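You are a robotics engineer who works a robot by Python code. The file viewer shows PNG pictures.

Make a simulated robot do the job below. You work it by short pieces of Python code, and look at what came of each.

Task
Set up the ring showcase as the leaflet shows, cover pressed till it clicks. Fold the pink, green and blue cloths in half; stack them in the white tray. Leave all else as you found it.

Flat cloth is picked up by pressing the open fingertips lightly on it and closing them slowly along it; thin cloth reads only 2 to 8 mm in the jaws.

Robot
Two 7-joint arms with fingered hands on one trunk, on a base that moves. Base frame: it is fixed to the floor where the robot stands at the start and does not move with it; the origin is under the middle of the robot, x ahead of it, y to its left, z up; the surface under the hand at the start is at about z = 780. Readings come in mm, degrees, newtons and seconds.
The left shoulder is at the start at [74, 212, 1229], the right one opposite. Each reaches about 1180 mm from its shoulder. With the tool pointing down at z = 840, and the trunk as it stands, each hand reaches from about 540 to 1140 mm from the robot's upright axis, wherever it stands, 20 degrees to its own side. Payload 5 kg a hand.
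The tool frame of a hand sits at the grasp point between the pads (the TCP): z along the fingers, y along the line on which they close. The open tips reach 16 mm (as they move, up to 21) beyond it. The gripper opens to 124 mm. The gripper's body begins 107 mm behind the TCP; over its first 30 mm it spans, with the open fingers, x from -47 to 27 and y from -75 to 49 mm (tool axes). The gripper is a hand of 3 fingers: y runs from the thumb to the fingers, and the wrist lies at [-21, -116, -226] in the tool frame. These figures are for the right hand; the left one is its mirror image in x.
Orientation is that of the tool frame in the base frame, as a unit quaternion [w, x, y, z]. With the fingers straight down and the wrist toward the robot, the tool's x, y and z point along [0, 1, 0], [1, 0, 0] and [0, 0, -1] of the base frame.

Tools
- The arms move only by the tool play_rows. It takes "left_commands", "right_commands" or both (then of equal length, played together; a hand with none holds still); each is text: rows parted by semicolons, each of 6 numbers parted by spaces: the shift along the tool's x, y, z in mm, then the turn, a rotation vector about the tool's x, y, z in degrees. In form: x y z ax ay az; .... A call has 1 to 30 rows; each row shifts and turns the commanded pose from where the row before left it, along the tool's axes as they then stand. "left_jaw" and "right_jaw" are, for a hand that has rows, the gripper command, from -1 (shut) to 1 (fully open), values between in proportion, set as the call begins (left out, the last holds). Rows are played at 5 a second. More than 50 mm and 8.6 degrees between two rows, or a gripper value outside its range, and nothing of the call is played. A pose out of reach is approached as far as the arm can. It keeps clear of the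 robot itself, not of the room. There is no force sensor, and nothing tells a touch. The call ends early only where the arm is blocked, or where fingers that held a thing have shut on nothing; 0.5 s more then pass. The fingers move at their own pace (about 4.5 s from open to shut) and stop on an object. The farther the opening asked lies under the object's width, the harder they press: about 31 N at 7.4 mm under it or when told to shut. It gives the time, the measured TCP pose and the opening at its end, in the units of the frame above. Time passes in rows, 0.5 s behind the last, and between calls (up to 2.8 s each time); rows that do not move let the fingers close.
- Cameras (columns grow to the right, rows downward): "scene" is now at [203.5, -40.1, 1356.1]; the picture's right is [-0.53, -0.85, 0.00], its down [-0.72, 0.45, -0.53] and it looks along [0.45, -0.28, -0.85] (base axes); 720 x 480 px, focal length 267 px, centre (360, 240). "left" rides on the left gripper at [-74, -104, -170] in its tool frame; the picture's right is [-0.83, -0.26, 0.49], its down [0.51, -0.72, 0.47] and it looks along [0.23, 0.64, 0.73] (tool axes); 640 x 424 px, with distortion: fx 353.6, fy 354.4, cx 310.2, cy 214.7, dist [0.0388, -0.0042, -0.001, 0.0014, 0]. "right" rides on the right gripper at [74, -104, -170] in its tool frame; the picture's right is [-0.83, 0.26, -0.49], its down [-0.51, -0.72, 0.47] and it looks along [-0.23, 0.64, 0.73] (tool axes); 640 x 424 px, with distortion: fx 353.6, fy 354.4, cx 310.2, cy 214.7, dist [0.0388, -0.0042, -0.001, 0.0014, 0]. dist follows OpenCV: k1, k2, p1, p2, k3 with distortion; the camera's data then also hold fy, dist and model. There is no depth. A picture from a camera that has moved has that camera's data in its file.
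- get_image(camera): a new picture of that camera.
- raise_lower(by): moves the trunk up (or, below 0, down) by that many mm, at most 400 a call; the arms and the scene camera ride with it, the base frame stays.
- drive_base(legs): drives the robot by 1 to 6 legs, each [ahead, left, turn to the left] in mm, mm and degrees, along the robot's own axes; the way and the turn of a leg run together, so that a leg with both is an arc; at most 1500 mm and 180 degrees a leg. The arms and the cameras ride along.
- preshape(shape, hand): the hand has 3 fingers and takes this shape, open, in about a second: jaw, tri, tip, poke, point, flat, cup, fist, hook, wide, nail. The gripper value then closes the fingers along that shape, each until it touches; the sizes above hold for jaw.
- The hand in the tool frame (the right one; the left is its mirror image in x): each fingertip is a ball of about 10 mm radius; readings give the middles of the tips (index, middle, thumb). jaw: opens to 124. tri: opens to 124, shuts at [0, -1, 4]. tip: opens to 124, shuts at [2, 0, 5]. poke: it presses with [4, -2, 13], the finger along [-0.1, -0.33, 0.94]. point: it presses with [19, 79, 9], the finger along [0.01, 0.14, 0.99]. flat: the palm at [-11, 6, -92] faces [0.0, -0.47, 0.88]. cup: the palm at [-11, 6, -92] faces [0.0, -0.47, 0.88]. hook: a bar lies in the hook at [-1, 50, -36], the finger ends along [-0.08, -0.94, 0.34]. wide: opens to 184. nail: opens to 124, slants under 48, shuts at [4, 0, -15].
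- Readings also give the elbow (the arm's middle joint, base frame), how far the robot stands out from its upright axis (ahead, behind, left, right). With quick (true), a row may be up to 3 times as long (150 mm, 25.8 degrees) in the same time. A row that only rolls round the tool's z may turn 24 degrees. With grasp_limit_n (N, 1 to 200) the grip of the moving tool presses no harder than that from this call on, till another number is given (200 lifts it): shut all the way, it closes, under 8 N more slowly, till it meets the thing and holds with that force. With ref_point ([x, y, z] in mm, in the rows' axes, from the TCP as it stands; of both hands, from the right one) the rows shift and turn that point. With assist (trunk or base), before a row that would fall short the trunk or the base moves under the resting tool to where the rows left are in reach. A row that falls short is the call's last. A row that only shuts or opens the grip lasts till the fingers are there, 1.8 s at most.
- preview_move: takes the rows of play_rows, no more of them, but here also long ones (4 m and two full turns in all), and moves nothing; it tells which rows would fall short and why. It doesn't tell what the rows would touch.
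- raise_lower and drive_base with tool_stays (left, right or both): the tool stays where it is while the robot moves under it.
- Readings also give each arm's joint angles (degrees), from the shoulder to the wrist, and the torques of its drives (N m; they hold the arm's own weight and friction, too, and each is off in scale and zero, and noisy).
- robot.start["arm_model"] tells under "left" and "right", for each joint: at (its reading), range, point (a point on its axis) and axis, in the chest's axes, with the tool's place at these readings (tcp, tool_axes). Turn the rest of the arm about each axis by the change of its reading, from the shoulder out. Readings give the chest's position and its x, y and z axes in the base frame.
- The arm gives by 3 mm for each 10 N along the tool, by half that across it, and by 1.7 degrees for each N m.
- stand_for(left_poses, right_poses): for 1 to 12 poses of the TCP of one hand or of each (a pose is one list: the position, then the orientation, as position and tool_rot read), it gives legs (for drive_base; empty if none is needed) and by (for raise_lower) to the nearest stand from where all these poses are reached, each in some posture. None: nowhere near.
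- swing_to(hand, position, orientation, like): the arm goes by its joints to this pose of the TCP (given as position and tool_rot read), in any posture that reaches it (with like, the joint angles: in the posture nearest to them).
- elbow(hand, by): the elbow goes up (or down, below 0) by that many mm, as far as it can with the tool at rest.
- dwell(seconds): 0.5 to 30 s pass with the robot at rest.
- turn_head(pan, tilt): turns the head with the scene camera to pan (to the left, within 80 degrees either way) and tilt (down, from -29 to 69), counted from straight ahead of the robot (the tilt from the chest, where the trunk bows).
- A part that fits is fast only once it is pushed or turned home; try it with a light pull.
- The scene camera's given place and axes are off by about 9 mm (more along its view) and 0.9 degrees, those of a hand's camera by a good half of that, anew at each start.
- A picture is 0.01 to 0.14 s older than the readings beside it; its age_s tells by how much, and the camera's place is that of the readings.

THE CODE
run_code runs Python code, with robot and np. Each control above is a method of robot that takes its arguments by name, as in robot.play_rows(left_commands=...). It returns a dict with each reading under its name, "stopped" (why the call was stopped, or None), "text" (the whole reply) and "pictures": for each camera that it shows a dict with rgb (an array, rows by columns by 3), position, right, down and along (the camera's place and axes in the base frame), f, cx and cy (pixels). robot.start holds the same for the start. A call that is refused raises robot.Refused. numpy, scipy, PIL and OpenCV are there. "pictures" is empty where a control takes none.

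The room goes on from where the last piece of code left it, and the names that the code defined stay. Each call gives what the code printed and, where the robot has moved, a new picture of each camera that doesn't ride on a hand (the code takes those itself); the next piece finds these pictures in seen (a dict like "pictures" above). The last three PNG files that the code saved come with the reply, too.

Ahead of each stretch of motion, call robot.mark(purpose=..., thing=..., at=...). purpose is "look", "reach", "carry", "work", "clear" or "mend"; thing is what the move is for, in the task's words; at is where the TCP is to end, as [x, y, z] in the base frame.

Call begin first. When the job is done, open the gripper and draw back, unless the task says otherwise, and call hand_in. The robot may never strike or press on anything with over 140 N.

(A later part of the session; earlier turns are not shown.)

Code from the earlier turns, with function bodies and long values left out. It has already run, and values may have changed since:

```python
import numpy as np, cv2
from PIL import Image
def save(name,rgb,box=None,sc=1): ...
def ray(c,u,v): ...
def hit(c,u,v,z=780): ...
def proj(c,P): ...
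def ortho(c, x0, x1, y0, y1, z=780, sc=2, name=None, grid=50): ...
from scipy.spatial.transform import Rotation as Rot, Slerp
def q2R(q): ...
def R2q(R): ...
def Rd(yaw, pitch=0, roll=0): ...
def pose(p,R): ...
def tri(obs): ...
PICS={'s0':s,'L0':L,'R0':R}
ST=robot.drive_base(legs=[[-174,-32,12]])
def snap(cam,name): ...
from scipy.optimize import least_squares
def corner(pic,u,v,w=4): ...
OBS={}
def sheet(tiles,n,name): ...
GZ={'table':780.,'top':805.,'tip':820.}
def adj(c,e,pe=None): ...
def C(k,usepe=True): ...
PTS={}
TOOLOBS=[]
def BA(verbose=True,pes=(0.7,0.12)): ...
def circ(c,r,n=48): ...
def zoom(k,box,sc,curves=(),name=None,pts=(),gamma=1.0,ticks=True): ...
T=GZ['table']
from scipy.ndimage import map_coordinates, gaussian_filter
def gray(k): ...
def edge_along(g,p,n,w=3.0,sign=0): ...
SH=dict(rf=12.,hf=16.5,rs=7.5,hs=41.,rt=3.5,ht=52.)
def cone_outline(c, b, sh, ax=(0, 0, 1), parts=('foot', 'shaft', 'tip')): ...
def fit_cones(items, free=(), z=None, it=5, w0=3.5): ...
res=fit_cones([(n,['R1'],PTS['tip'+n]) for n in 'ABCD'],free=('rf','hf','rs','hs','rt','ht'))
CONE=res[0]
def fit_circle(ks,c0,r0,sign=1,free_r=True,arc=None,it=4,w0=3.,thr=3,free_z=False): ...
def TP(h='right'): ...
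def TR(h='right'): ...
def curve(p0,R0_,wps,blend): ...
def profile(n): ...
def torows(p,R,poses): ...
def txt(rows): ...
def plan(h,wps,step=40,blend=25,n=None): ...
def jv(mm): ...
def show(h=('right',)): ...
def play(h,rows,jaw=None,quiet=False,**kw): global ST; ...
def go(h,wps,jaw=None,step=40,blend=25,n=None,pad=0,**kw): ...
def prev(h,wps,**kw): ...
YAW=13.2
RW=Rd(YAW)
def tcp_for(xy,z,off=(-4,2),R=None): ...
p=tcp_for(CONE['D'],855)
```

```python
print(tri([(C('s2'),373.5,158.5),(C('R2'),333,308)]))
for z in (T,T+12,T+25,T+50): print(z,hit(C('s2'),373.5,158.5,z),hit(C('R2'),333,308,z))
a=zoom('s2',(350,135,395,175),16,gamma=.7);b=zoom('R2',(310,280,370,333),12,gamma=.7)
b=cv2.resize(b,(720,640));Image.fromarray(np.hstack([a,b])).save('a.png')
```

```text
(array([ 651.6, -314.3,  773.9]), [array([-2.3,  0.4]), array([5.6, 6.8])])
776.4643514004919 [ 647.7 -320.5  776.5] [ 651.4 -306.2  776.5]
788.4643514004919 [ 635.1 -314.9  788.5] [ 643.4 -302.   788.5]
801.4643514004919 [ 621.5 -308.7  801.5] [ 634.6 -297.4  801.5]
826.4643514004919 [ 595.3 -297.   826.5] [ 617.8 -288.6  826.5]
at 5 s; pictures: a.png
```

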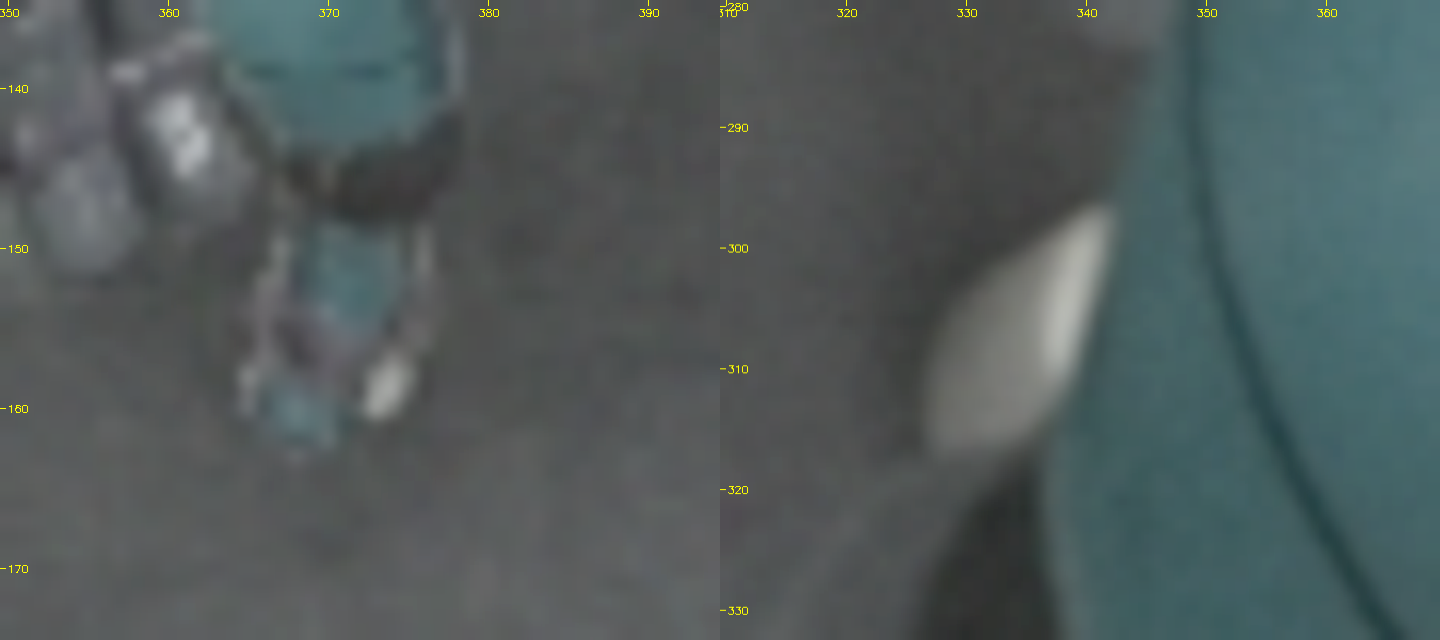

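```python
def cone_wire(b): return np.vstack([circ([b[0],b[1],b[2]+h],r,24) for h,r in((0,12.2),(15,12.2),(37,7.5),(50,3))])
cand=[652,-316,T]
a=zoom('s2',(350,135,395,175),16,[cone_wire(cand)],gamma=.7);b=zoom('R2',(310,280,370,333),12,[cone_wire(cand)],gamma=.7)
b=cv2.resize(b,(720,640));Image.fromarray(np.hstack([a,b])).save('a.png')
zoom('R2',(60,0,380,250),4.5,name='b.png',gamma=.6)
zoom('R1',(0,0,290,185),5,name='c.png',gamma=.6)
```

```text
at 5 s; pictures: a.png, b.png, c.png
```

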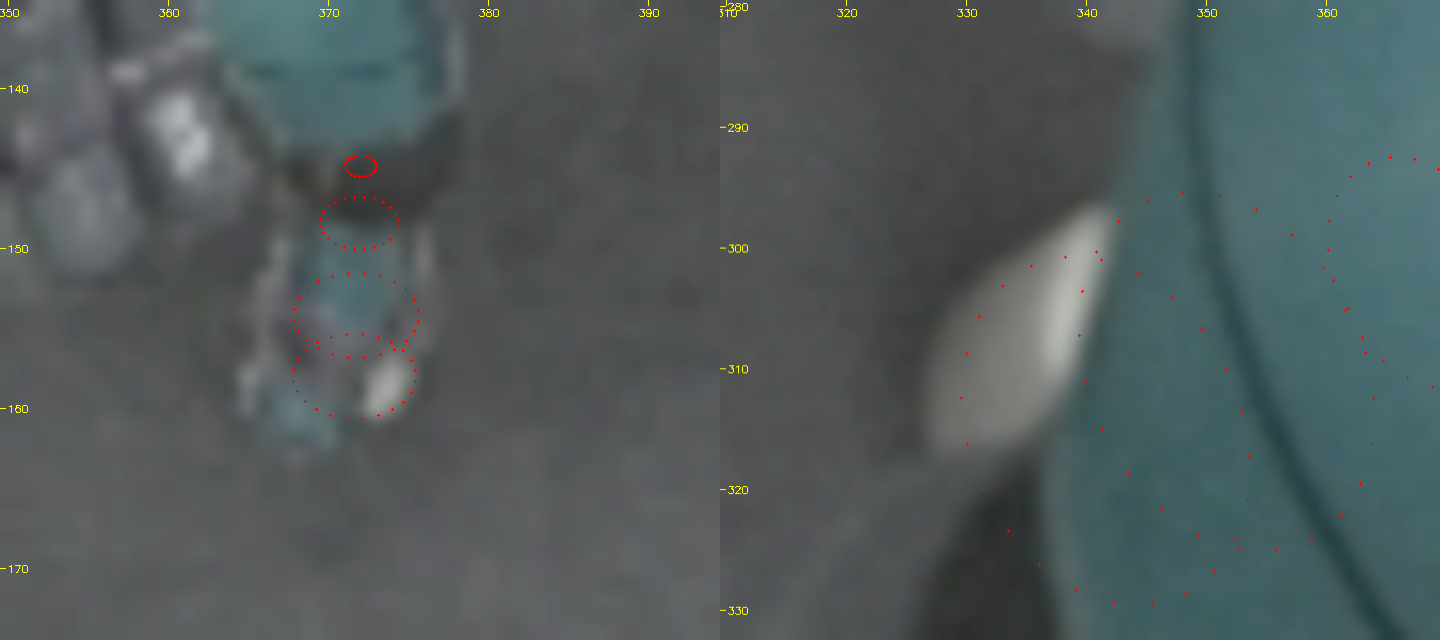

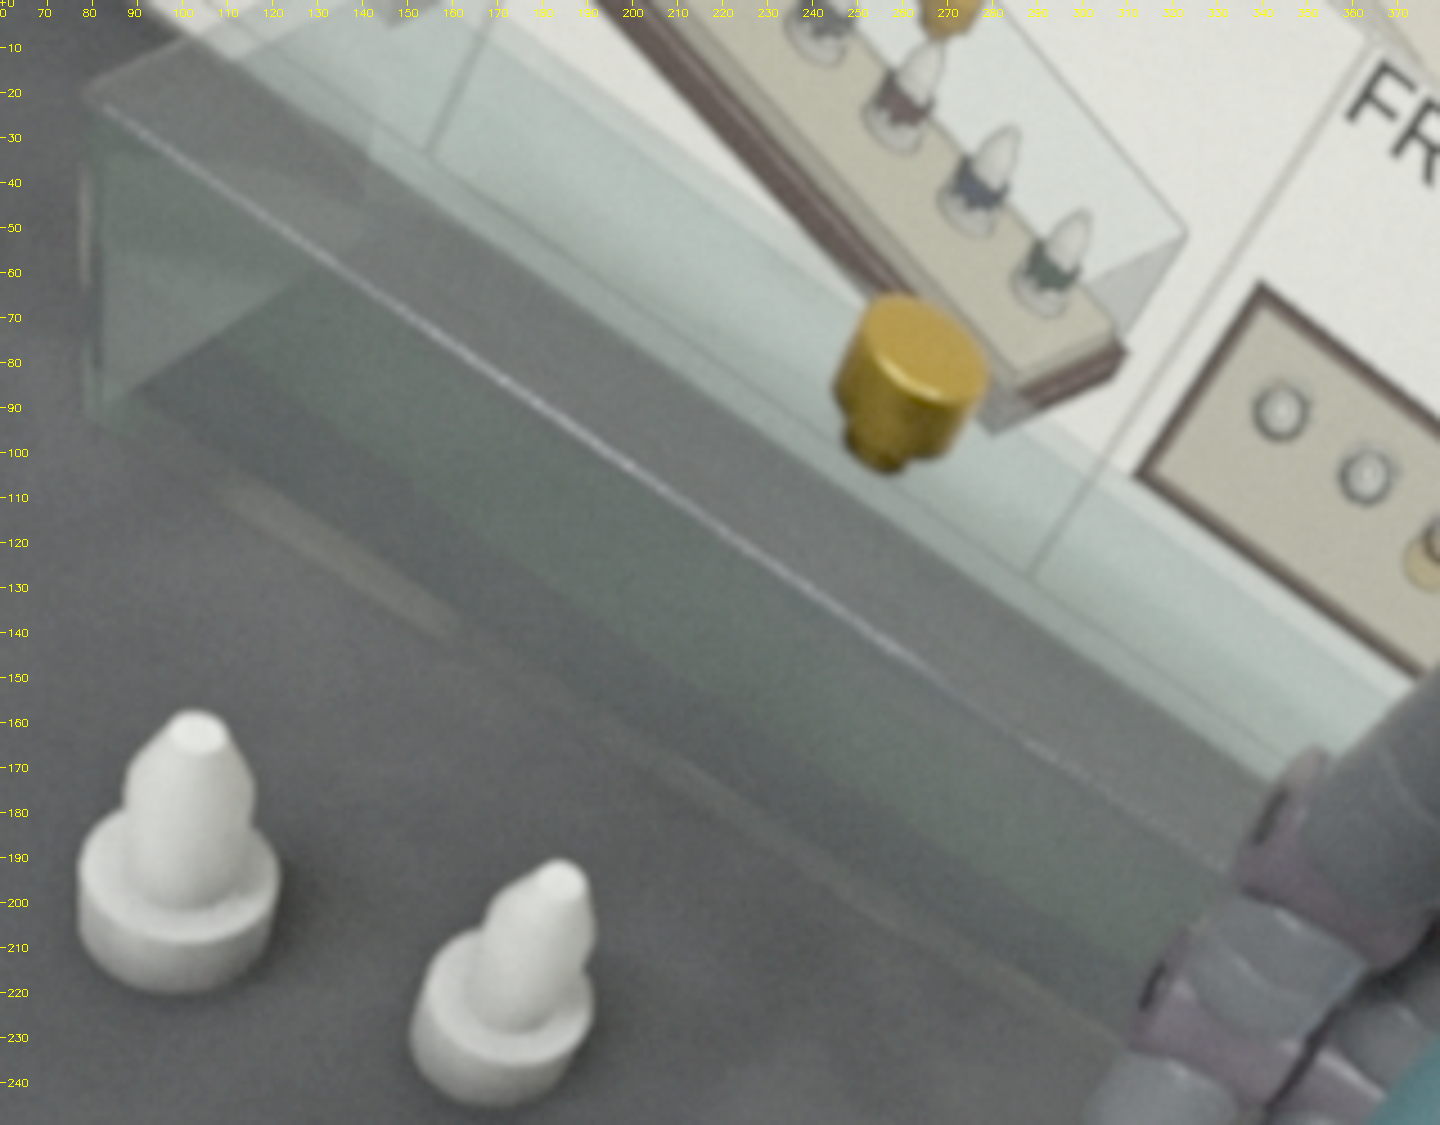

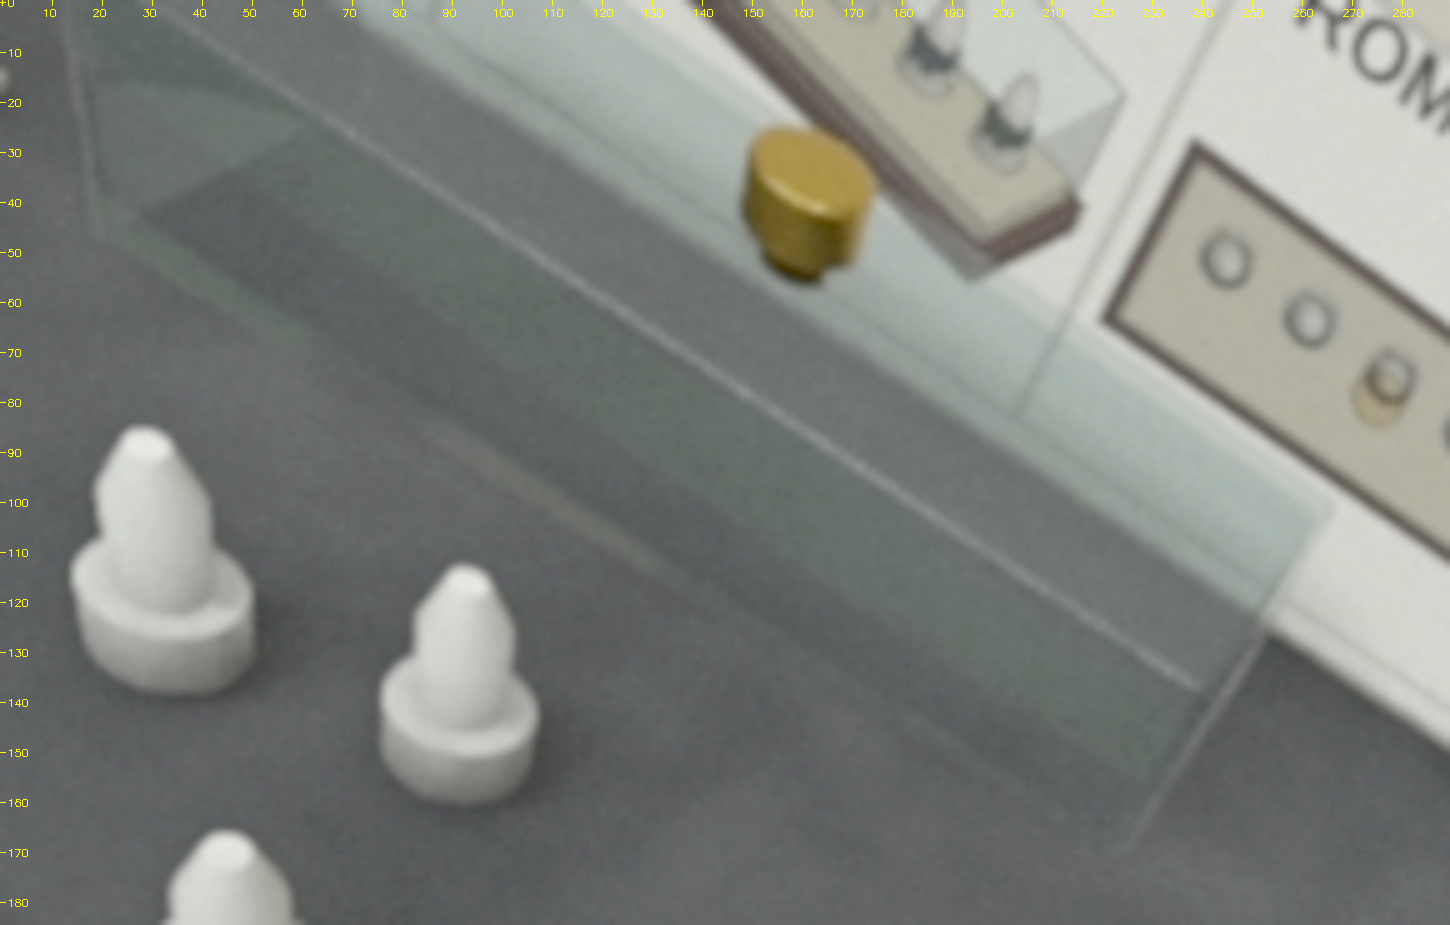

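```python
print('cover FR bottom',hit(C('R1'),224,171,T),'FL bottom',hit(C('R1'),19,46.5,T),hit(C('R2'),80,93,T))
print('cover top FR',tri([(C('R1'),242,138),(C('R0'),52,131)]),'top BR',tri([(C('R1'),266.5,101.5),(C('R0'),95,74)]))
print('knob top',tri([(C('R1'),162.2,33.5),(C('R2'),264.5,76.5)]))
CONE['D']=np.array([651.,-313.])
robot.mark(purpose='reach',thing='first cone',at=tcp_for(CONE['D'],T+33).tolist())
go('right',[(tcp_for(CONE['D'],855),RW)],step=25)
snap('right','R3')
zoom('R3',(140,140,420,424),4,[cone_wire([*CONE['D'],T])],'a.png')
```

```text
cover FR bottom [ 698.3 -266.2  776.5] FL bottom [650.6 -38.2 776.5] [649.7 -39.8 776.5]
cover top FR (array([ 699.5, -265.6,  837.3]), [array([0. , 0.2]), array([-0.1, -0.3])]) top BR (array([ 774.2, -250.4,  837.2]), [array([ 0. , -0.2]), array([0.1, 0.3])])
knob top (array([ 715.7, -141. ,  859.3]), [array([-0.1,  0.4]), array([ 0.1, -0.5])])
right t 6.2 p [ 648.2 -310.8  855.5] yaw 13.1 z-axis [-0.004, -0.005, -1.0] gap 35.8 [[8.0, 28.9, 4.9], [-15.1, 26.9, 5.2], [-0.2, -27.8, 3.2]] q [56.4, 58.0, -26.7, 103.9, 48.1, -68.2, 26.3] tau [28.8, 20.74, 20.09, 5.95, -0.58, 1.31, 0.37] stopped None
at 6 s; pictures: scene, a.png
```

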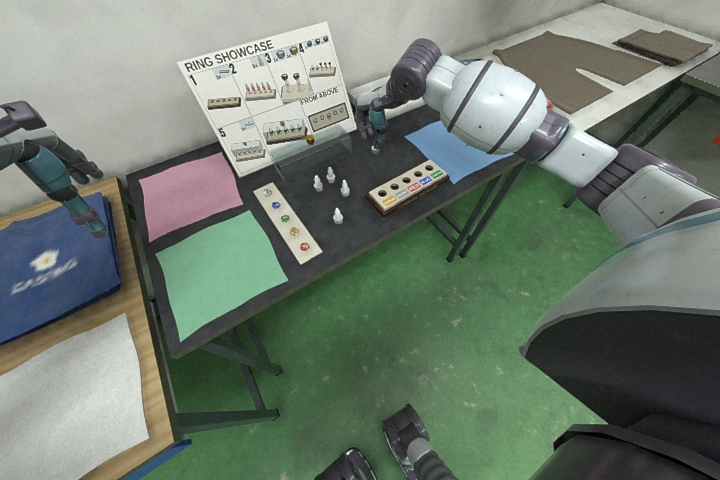

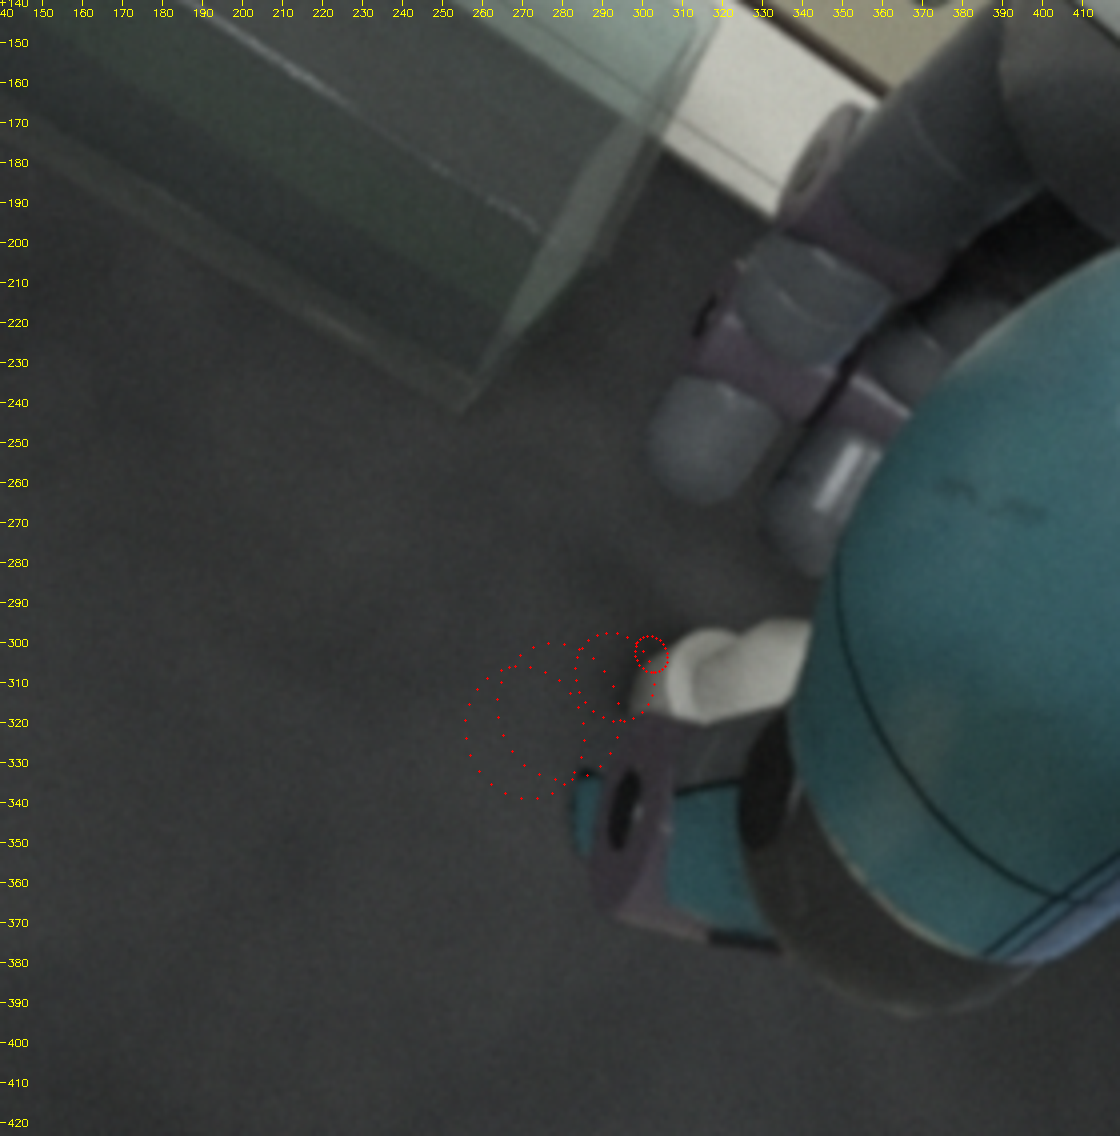

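```python
snap('scene','s3')
ST=robot.dwell(seconds=1.0)
snap('right','R4');snap('scene','s4')
print(hit(C('R3'),297,315,T))
cand=[676,-338,T]
a=zoom('R3',(280,270,380,350),7,[cone_wire(cand)],gamma=.7);b=zoom('R4',(280,270,380,350),7,[cone_wire(cand)],gamma=.7)
c=zoom('s3',(350,120,400,160),14,[cone_wire(cand)],gamma=.7);d=zoom('s4',(350,120,400,160),14,[cone_wire(cand)],gamma=.7)
sheet([a,b,c,d],2,'a.png')
```

```text
[ 669.7 -327.3  776.5]
at 7 s; pictures: scene, a.png
```

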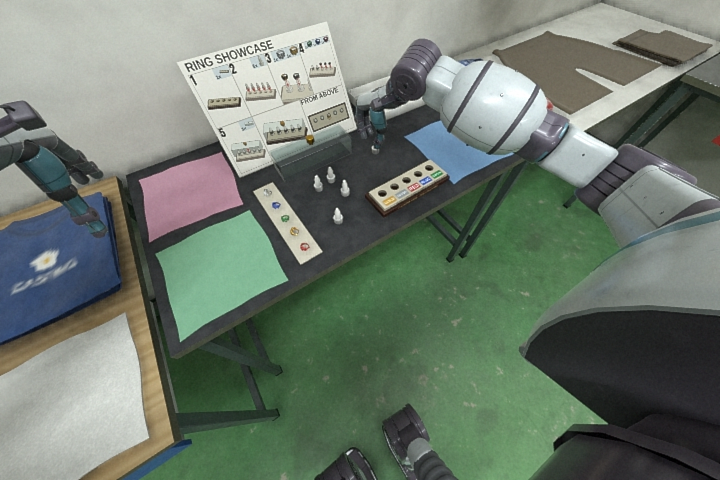

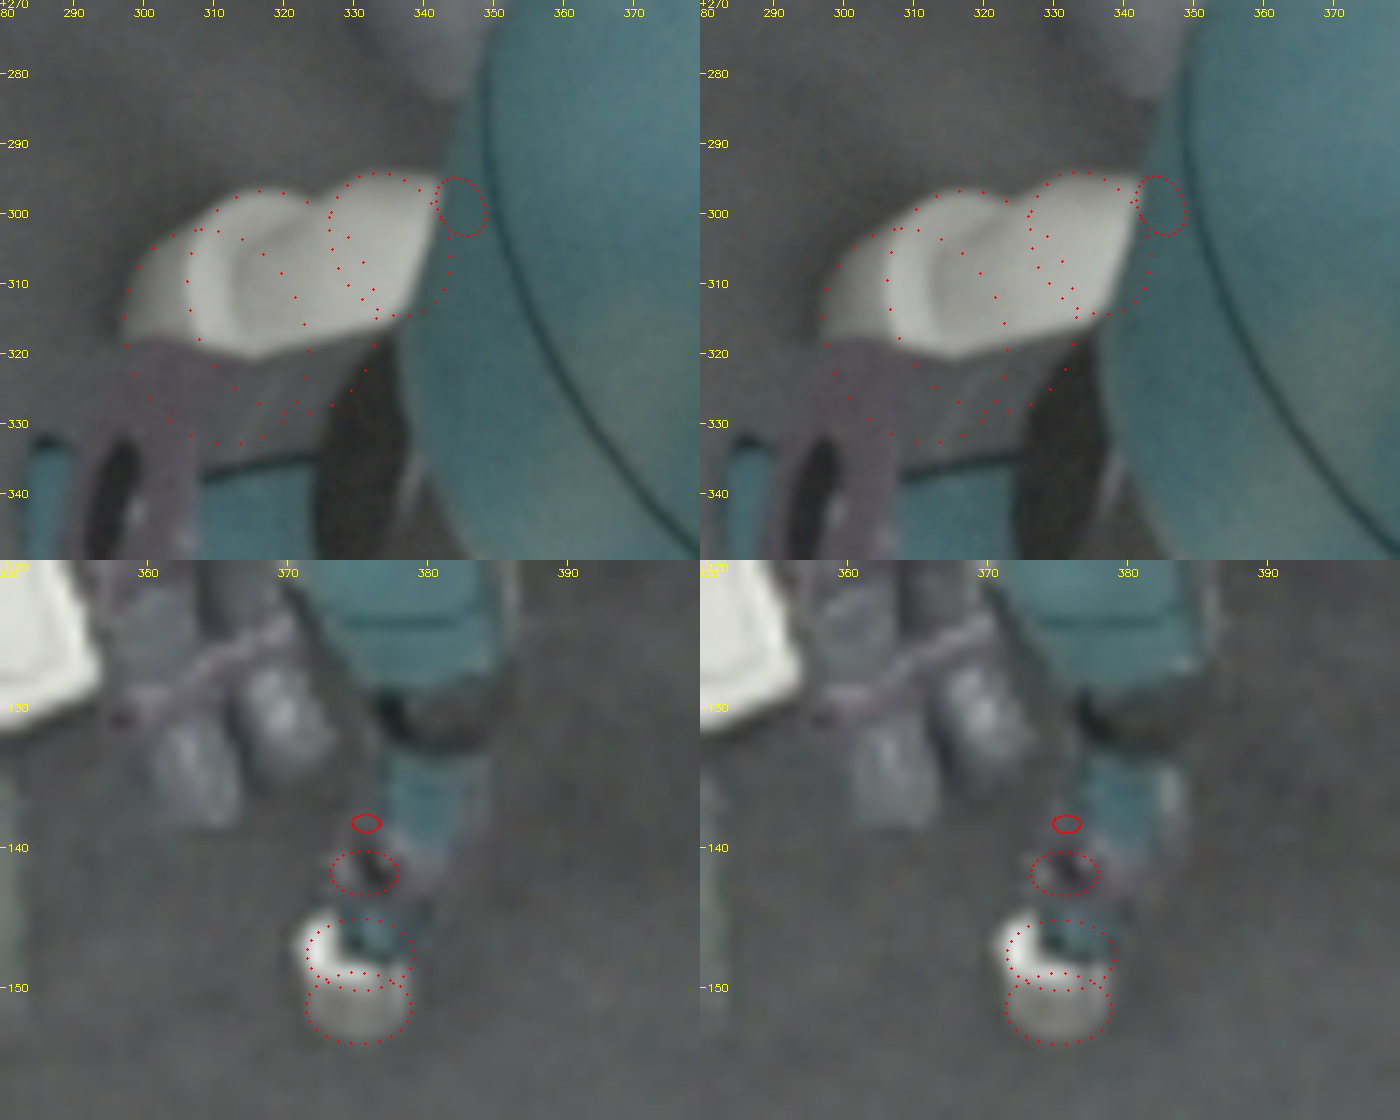

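```python
CONE['D']=np.array([676.,-338.])
robot.mark(purpose='reach',thing='first cone',at=tcp_for(CONE['D'],T+33).tolist())
go('right',[(tcp_for(CONE['D'],850),RW)],step=20)
snap('right','R5')
save('r.png',PICS['R5']['rgb'],None,2)
zoom('R5',(230,210,380,380),7,[cone_wire([*CONE['D'],T])],'a.png',gamma=.7,pts=[TP()+TR()@t for t in PICS['R5']['tips']])
```

```text
right t 8.1 p [ 673.4 -334.8  849.2] yaw 13.1 z-axis [0.001, 0.004, -1.0] gap 35.8 [[8.0, 28.9, 4.9], [-15.1, 26.9, 5.2], [-0.2, -27.8, 3.2]] q [57.5, 57.5, -26.4, 98.7, 50.0, -65.8, 22.0] tau [30.46, 20.54, 20.11, 5.8, -0.49, 1.24, 0.35] stopped None
at 8 s; pictures: scene, r.png, a.png
```

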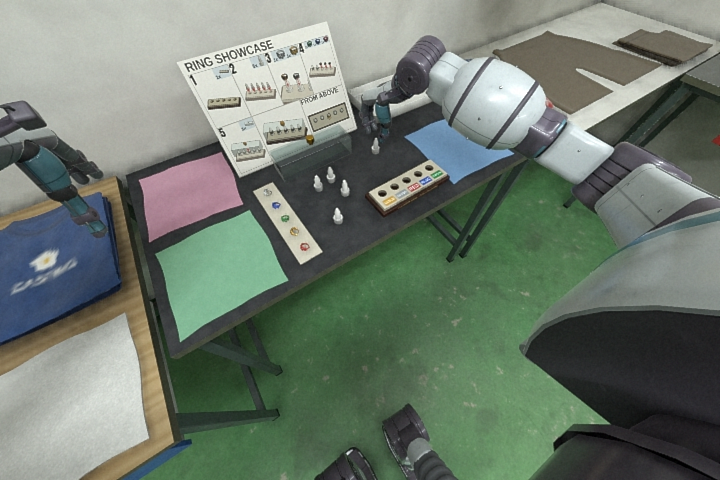

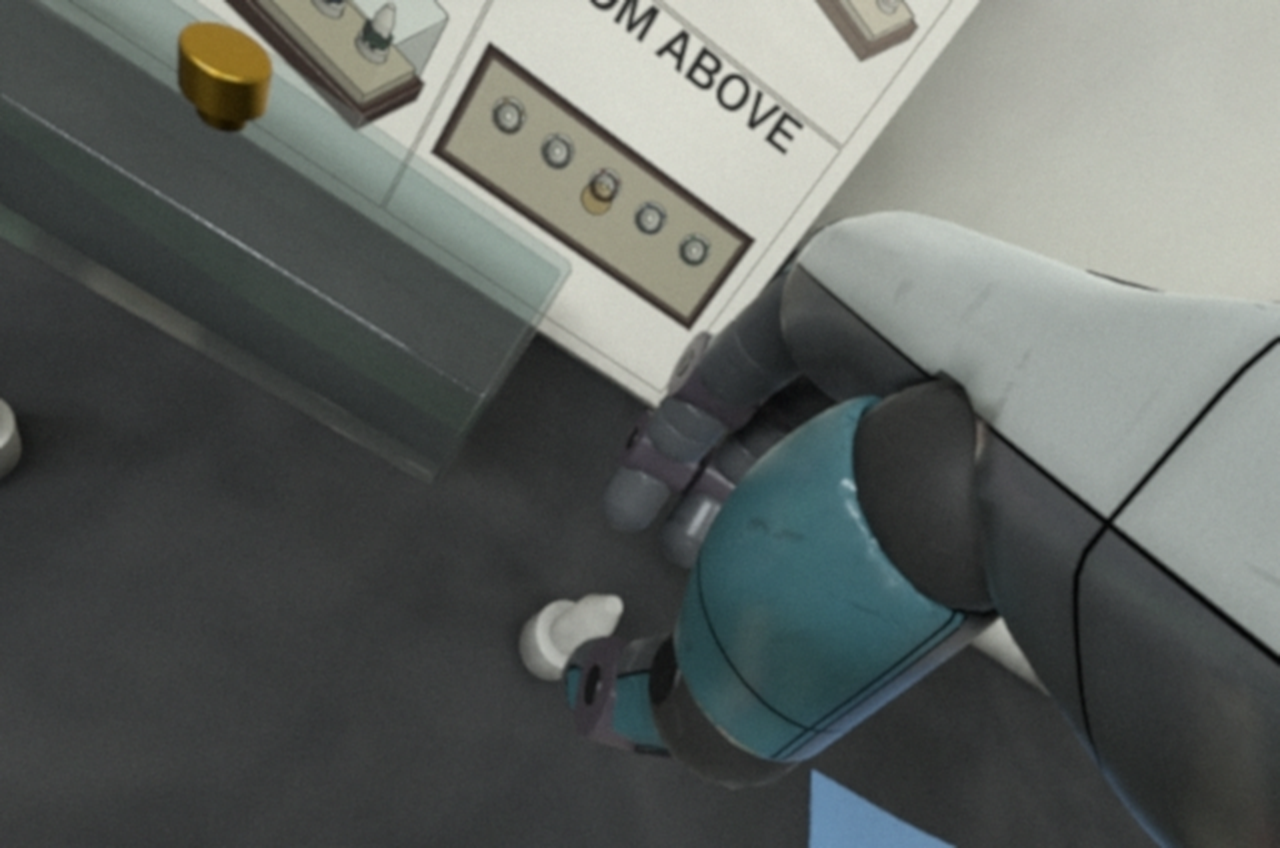

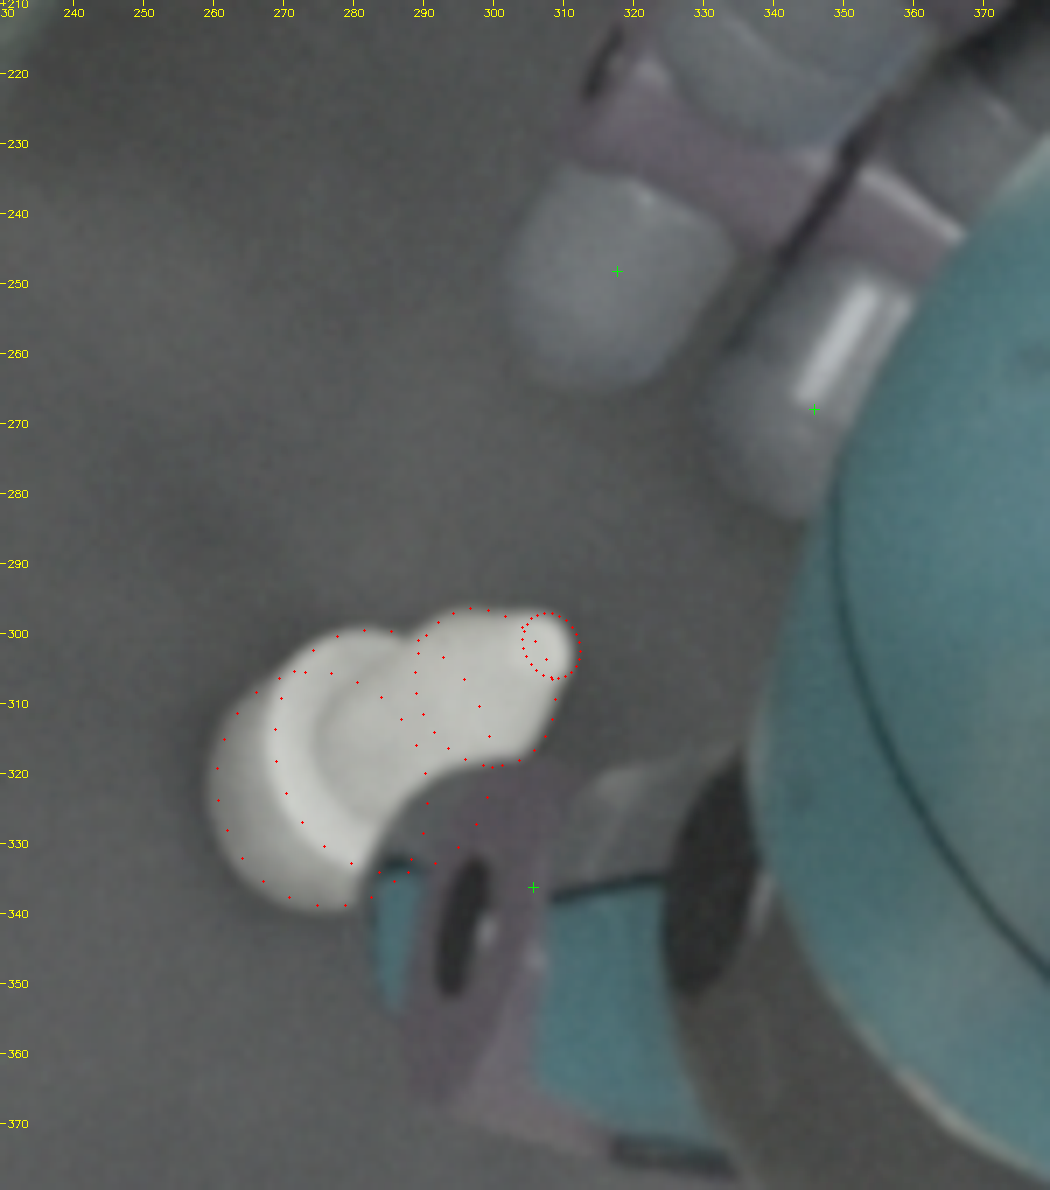

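```python
def track(pic,names,w=4,tiles=None):
    c=C(pic);H,W=gray(pic).shape
    for n in names:
        u,v=proj(c,PTS[n])[0]
        if not(6<u<W-6 and 6<v<H-6): print('out',pic,n);continue
        p=corner(pic,u,v,w);d=np.array(p)-[u,v]
        if np.abs(d).max()>3 or np.abs(d).max()<1e-4: print('skip',pic,n,d);continue
        OBS[n][pic]=p
track('R2',['faBL','padBR','blueBL']);track('R3',['faBL','faBR','faTR','blueBL']);track('R5',['faBL','faBR','faTR','blueBL'])
OBS['faTL']={'R1':corner('R1',238.5,28),'R2':corner('R2',339.5,62),'R5':corner('R5',245,22)}
OBS['knob']={'R1':(162.2,33.5),'R2':(264.5,76.5)}
OBS['tipA']['R1']=(28.8,88.3);OBS['tipB']['R1']=(93.0,115.8);OBS['tipC']['R1']=(45.2,169.7)
OBS['tipA']['R2']=(103.2,162.2);OBS['tipB']['R2']=(183.9,195.2);OBS['tipC']['R2']=(128.8,291)
del OBS['tipD']
for i in range(1,5):
    x=fit_circle(['R1'],PTS['hole%d'%i],12.4,w0=1.5)[0];OBS['hole%d'%i]['R1']=tuple(proj(C('R1'),[x[0],x[1],x[3]])[0])
for k in('s2','s4'): track(k,['pinkFR','pinkFL','pinkBL','greenBR','greenBL','greenFR','greenFL','padBL','padBR','padFL','padFR','blueBL','topBL'],3)
tp=PICS['R5']['tips']
TOOLOBS[:]=[('R5',tp[0],(316.3,250.5),1.0),('R5',tp[1],(345.2,268.6),1.0)]
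BA()
T=GZ['table']
a=zoom('R0',(305,160,385,245),8,gamma=.6,pts=[PICS['R0']['tp']+PICS['R0']['tR']@t for t in np.array(robot.start['right_fingertips'])],name='a.png')
print(fit_cones([('A',['R1','R2'],CONE['A']),('B',['R1','R2'],CONE['B']),('C',['R1'],CONE['C'])],free=('rf','hf','rs','hs','rt','ht')))
print(fit_cones([('D',['R5'],CONE['D'])]))
```

```text
skip R3 faBR [-0.  0.]
skip R3 faTR [-3.7 -1.5]
skip R5 blueBL [0. 0.]
cost 16.632176403144946 {'scene': [-1.65, -1.58, -1.0, -0.08, -0.15, 0.94], 'left': [1.08, 0.78, -1.75, -0.11, 0.38, 0.1], 'right': [1.07, -2.3, 0.85, 0.17, -0.62, -0.25]} sd [2.96, 2.76, 3.51, 0.18, 0.19, 0.18, 2.56, 2.38, 3.49, 0.23, 0.28, 0.21, 0.85, 1.05, 3.03, 0.21, 0.18, 0.17] {'table': np.float64(776.2), 'top': np.float64(802.0), 'tip': np.float64(828.9)} [3.  3.2 3. ] lo [-1.  -0.8 -0.4]
L0 [-0.02, 0.03, 0.05, 0.0, -0.0, -0.0] {}
L1 [-0.04, -0.07, -0.08, -0.01, 0.02, -0.01] {}
R0 [-0.28, 0.03, -0.41, -0.04, 0.05, 0.02] {}
R1 [-0.36, -0.13, 0.21, 0.04, 0.03, -0.03] {}
R2 [0.18, -0.3, 0.31, -0.01, -0.03, 0.05] {}
R3 [0.16, 0.31, -0.18, 0.02, 0.0, 0.02] {}
R5 [0.34, 0.12, 0.09, 0.02, -0.01, -0.02] {}
s0 [0.01, -0.61, 0.17, 0.02, -0.0, 0.02] {}
s1 [0.07, 0.05, 0.04, 0.01, -0.0, -0.01] {}
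s2 [0.08, 0.39, 0.11, -0.01, -0.0, -0.02] {}
s4 [0.12, 0.44, -0.02, -0.0, -0.0, -0.03] {}
tool [array([ 0.4, -1. ]), array([-0.4,  0.8])]
({'A': array([ 590.8, -121. ]), 'B': array([ 609.7, -165.6]), 'C': array([ 544.9, -186.6])}, {'rf': np.float64(12.17), 'hf': np.float64(15.69), 'rs': np.float64(7.49), 'hs': np.float64(38.55), 'rt': np.float64(2.64), 'ht': np.float64(51.35)}, 0.43, 291)
({'D': array([ 676.9, -337.5])}, {}, 0.36, 48)
at 8 s; pictures: a.png
```

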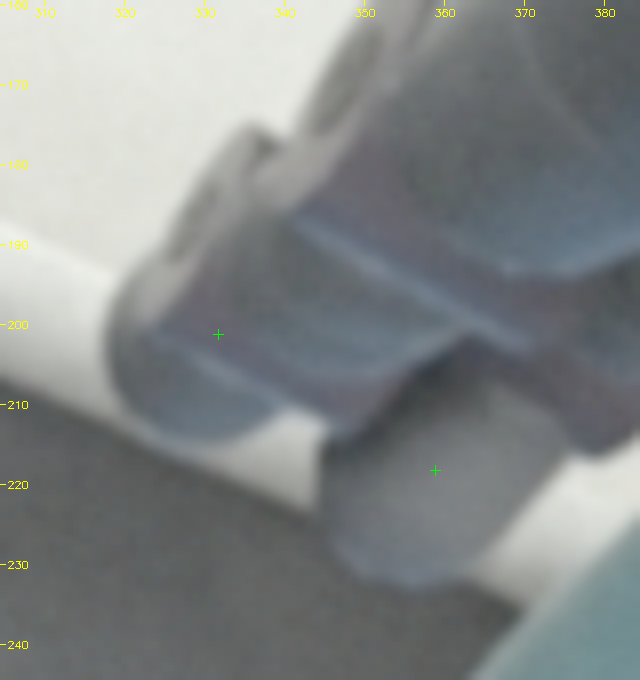

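```python
CONE['D']=np.array([676.9,-337.5])
OFF=(-3.6,1.8)
robot.mark(purpose='reach',thing='first cone',at=tcp_for(CONE['D'],T+33,OFF).tolist())
go('right',[(tcp_for(CONE['D'],T+33,OFF),RW)],step=15)
snap('right','R6')
play('right',[np.zeros(6)],jaw=0,grasp_limit_n=12)
snap('right','R7')
a=zoom('R6',(250,220,380,370),5,[cone_wire([*CONE['D'],T])],gamma=.7);b=zoom('R7',(250,220,380,370),5,[cone_wire([*CONE['D'],T])],gamma=.7,pts=[TP()+TR()@t for t in PICS['R7']['tips']])
sheet([a,b],2,'a.png')
```

```text
right t 9.1 p [ 674.8 -333.7  809. ] yaw 13.6 z-axis [-0.0, 0.003, -1.0] gap 35.8 [[8.0, 28.9, 4.9], [-15.1, 26.9, 5.2], [-0.2, -27.8, 3.2]] q [56.0, 56.5, -28.1, 96.5, 48.7, -62.1, 21.3] tau [30.27, 21.55, 20.01, 6.19, -0.36, 1.35, 0.3] stopped None
right t 10.8 p [ 674.7 -333.9  809.2] yaw 13.5 z-axis [-0.0, 0.003, -1.0] gap 7.6 [[8.5, 6.8, 3.9], [-15.1, 10.6, 4.8], [1.5, -13.8, 2.0]] q [56.0, 56.6, -28.0, 96.6, 48.7, -62.1, 21.4] tau [29.59, 21.27, 19.87, 5.93, -0.4, 1.32, 0.36] stopped None
at 11 s; pictures: scene, a.png
```

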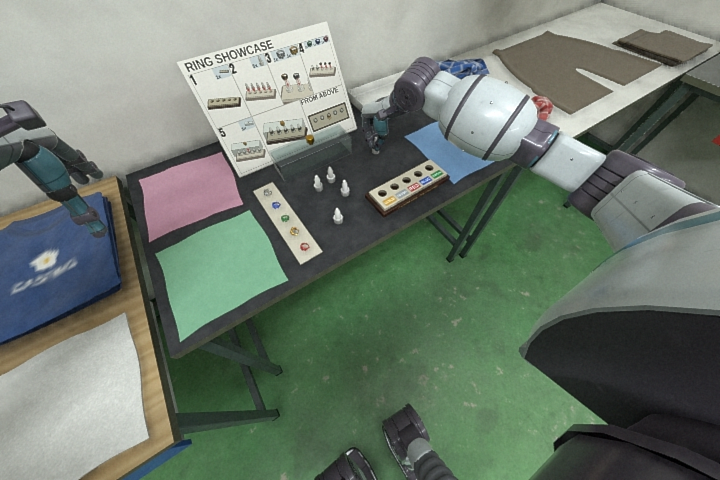

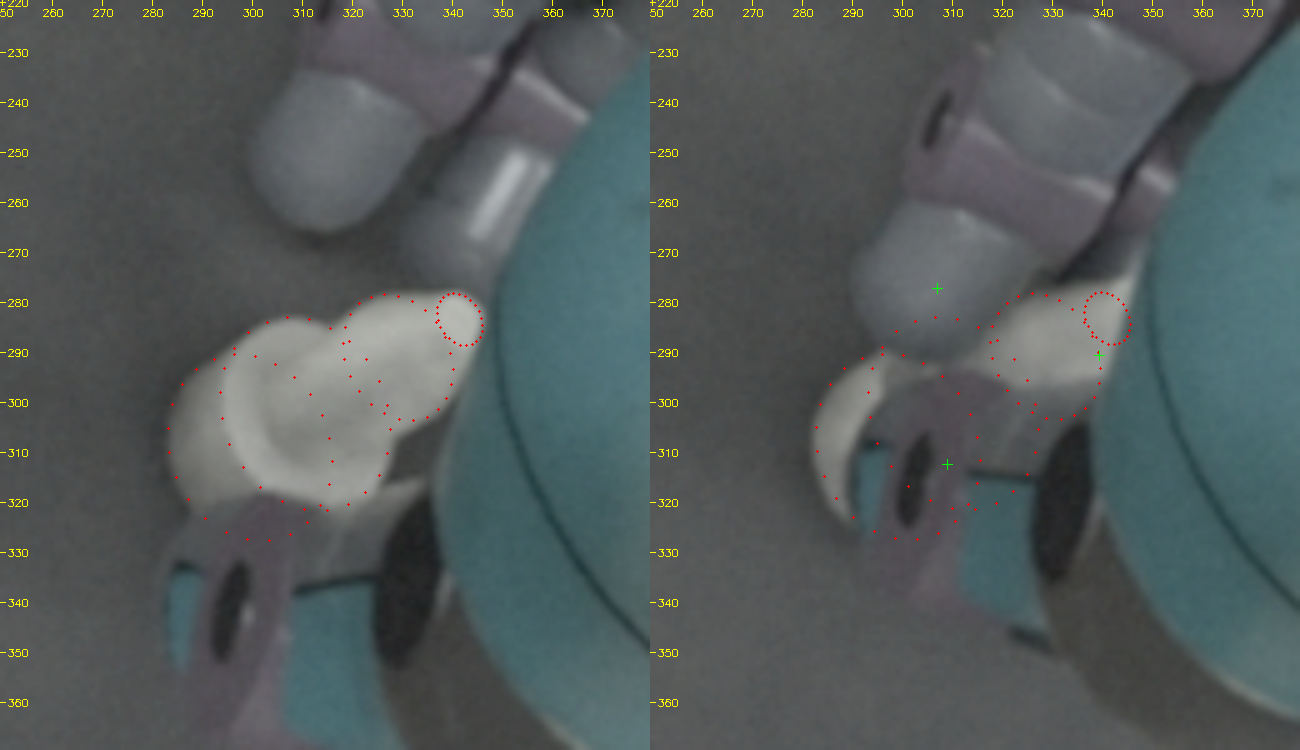

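```python
print(fit_cones([('D',['R6'],CONE['D'])]))
a=zoom('R6',(270,260,360,335),9,gamma=.8);b=zoom('R7',(270,260,360,335),9,gamma=.8)
snap('scene','s5')
c=zoom('s5',(355,125,400,163),18,[cone_wire([*CONE['D'],T])],gamma=.7)[:675];d=zoom('s5',(355,125,400,163),18,gamma=.7)[:675]
sheet([a,b,c,d],2,'a.png')
```

```text
({'D': array([ 676.9, -337.9])}, {}, 0.39, 48)
at 11 s; pictures: a.png
```

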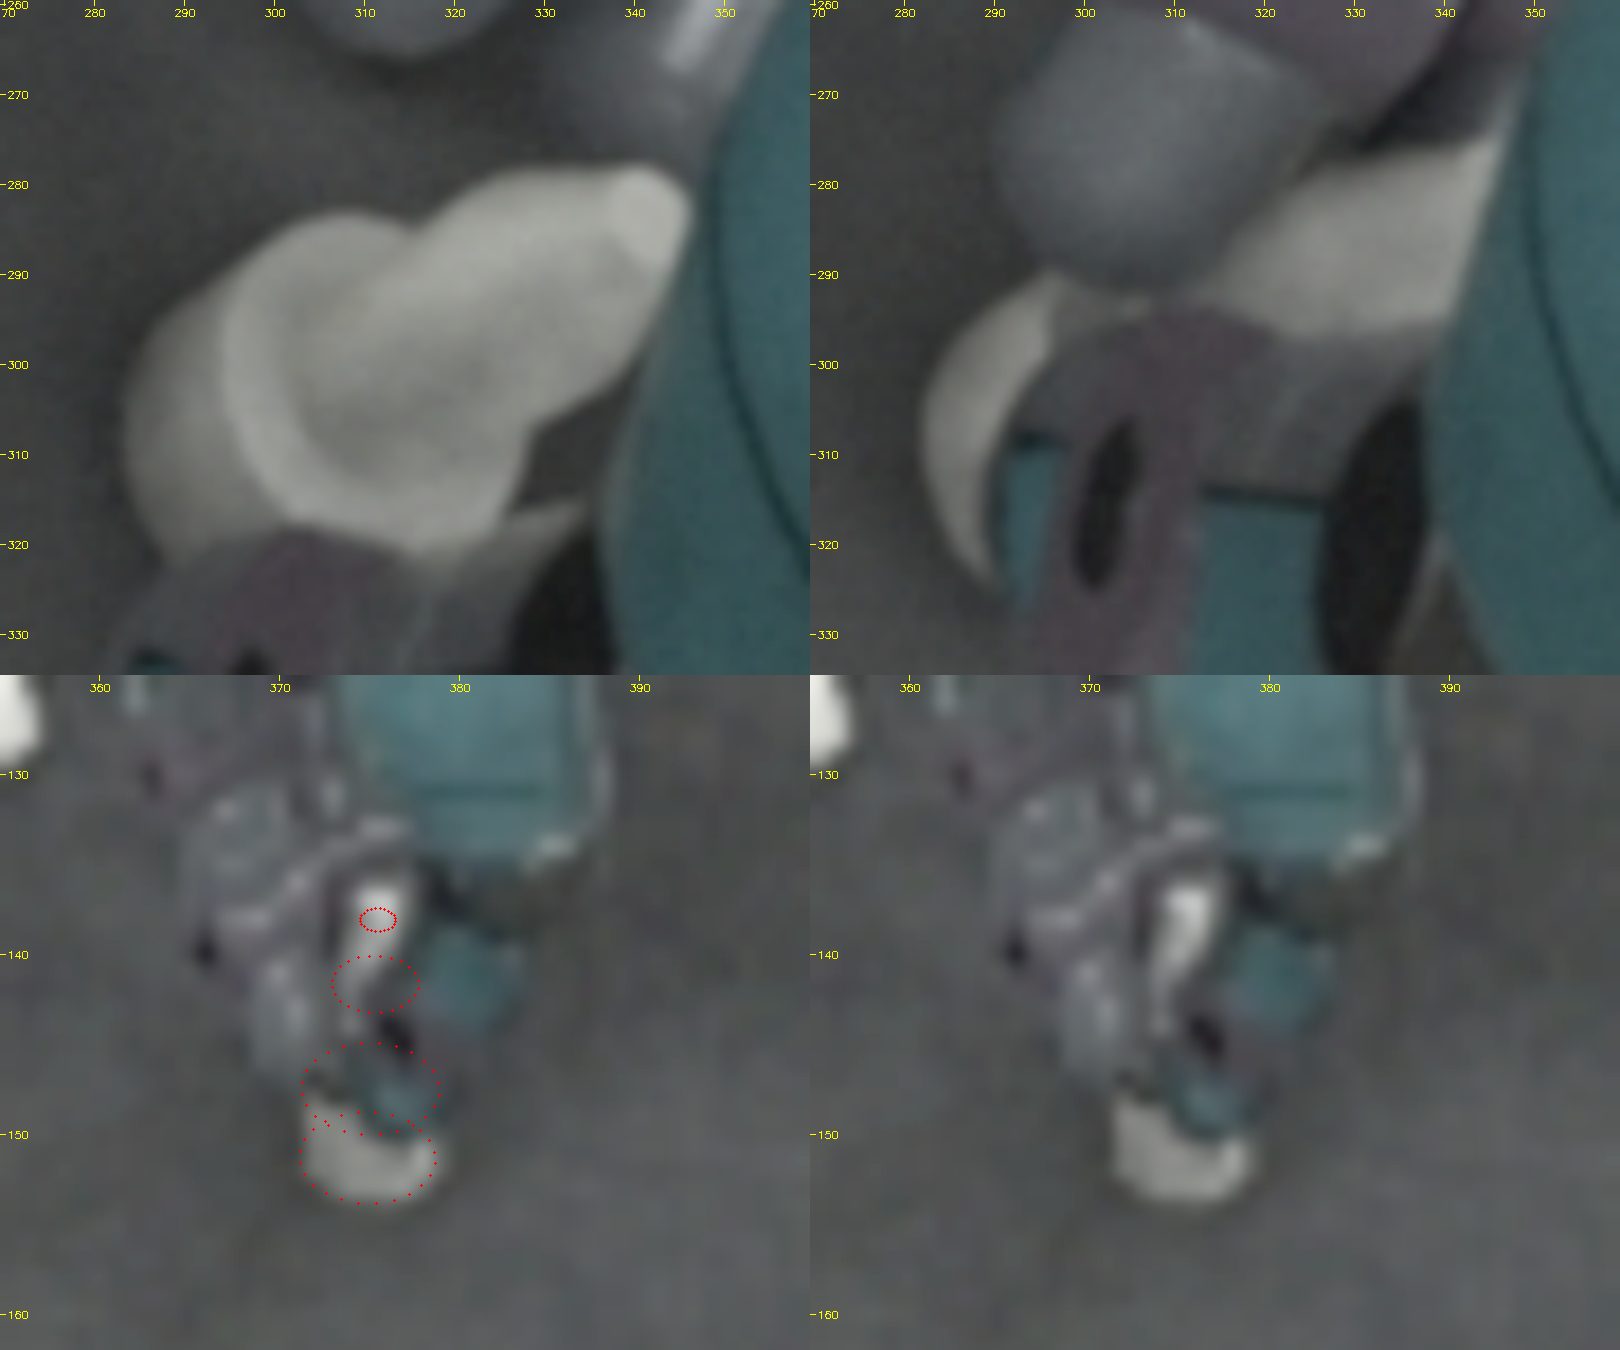

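```python
SH.update(rf=12.15,hf=15.3,rs=7.5,hs=37.7,rt=3.0,ht=50.5)
def cone_out2(c,b,ax):
    uv,n,lab,P=cone_outline(c,b,SH,ax)
    ax=np.array(ax,float)/np.linalg.norm(ax);v=np.array(c['position'])-b;e1=v-ax*(v@ax);e1/=np.linalg.norm(e1);e2=np.cross(ax,e1)
    A=np.radians(np.arange(-60,61,20));P2=np.array([b+ax*SH['ht']+SH['rt']*(np.cos(a)*e1+np.sin(a)*e2) for a in A]);u2=proj(c,P2);n2=u2-proj(c,b+ax*SH['ht']);n2/=np.linalg.norm(n2,axis=1)[:,None]
    return np.vstack([uv,u2]),np.vstack([n,n2]),np.r_[lab,['tipfront']*len(A)],np.vstack([P,P2])
def fit_inhand(k,x0,vis,zsig=0.7,name=None,w0=3.,box=(270,260,360,335)):
    # x: middle of the underside in tool frame, tilt (tool x,y comps of the up axis)
    c=C(k,False);g=gray(k);x=np.array(x0,float);tp,tR=c['tp'],c['tR']
    def mod(x): return cone_out2(c,tp+tR@x[:3],tR@np.array([x[3],x[4],-1.]))
    for j in range(5):
        uv,n,lab,P=mod(x)
        e=[edge_along(g,p,nn,w0 if j<2 else 1.8,(0 if l=='topfront' else -1)) for p,nn,l in zip(uv,n,lab)]
        ok=np.array([a is not None and b>2.0 and vis(p,l) for (a,b),p,l in zip(e,uv,lab)]);E=uv+n*np.array([a or 0 for a,b in e])[:,None]
        f=lambda x:np.r_[(((mod(x)[0]-E)*n).sum(1))[ok]/.3,(x[2]-x0[2])/zsig,(x[3:]-x0[3:])/.2]
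        so=least_squares(f,x,loss='soft_l1',f_scale=1.);x=so.x
    sd=np.sqrt(np.diag(np.linalg.pinv(so.jac.T@so.jac)))
    print('in hand',np.round(x[:3],2).tolist(),'tilt deg',np.degrees(np.arctan(x[3:])),'sd',np.round(sd[:3],2).tolist(),np.degrees(sd[3:]),'n',ok.sum(),'res',round(np.std(so.fun)*.3,2),sorted(set(lab[ok])))
    P=mod(x)[3]
    if name: zoom(k,box,10,[P[ok]],name,gamma=.8,pts=[])
    return x
from matplotlib.path import Path as MPath
```

```text
Traceback (most recent call last):
  File "code19", line 23, in <module>
    from matplotlib.path import Path as MPath
ModuleNotFoundError: No module named 'matplotlib'
at 11 s; pictures: none, as the robot has not moved
```

```python
def inpoly(poly,p): return cv2.pointPolygonTest(np.array(poly,np.float32),(float(p[0]),float(p[1])),False)>=0
V1=[(270,285),(294,285),(299,295),(294,301),(288,310),(286.5,321),(270,330)];V2=[(319,281),(326,274),(343,270),(346,277),(343,288),(319,286)]
vis=lambda p,l: inpoly(V1,p) or inpoly(V2,p)
b0=TR().T@(np.array([*CONE['D'],T])-TP());print(b0)
x=fit_inhand('R7',[b0[0]+1,b0[1],b0[2]-1,-.05,.05],vis,name='a.png')
```

```text
[-4.1  1.3 33. ]
in hand [-3.39, -1.83, 31.88] tilt deg [-5.3  7.9] sd [0.24, 0.37, 0.71] [0.5 0.6] n 19 res 0.29 [np.str_('bot'), np.str_('shaft'), np.str_('side'), np.str_('taper'), np.str_('topfront')]
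at 11 s; pictures: a.png
```

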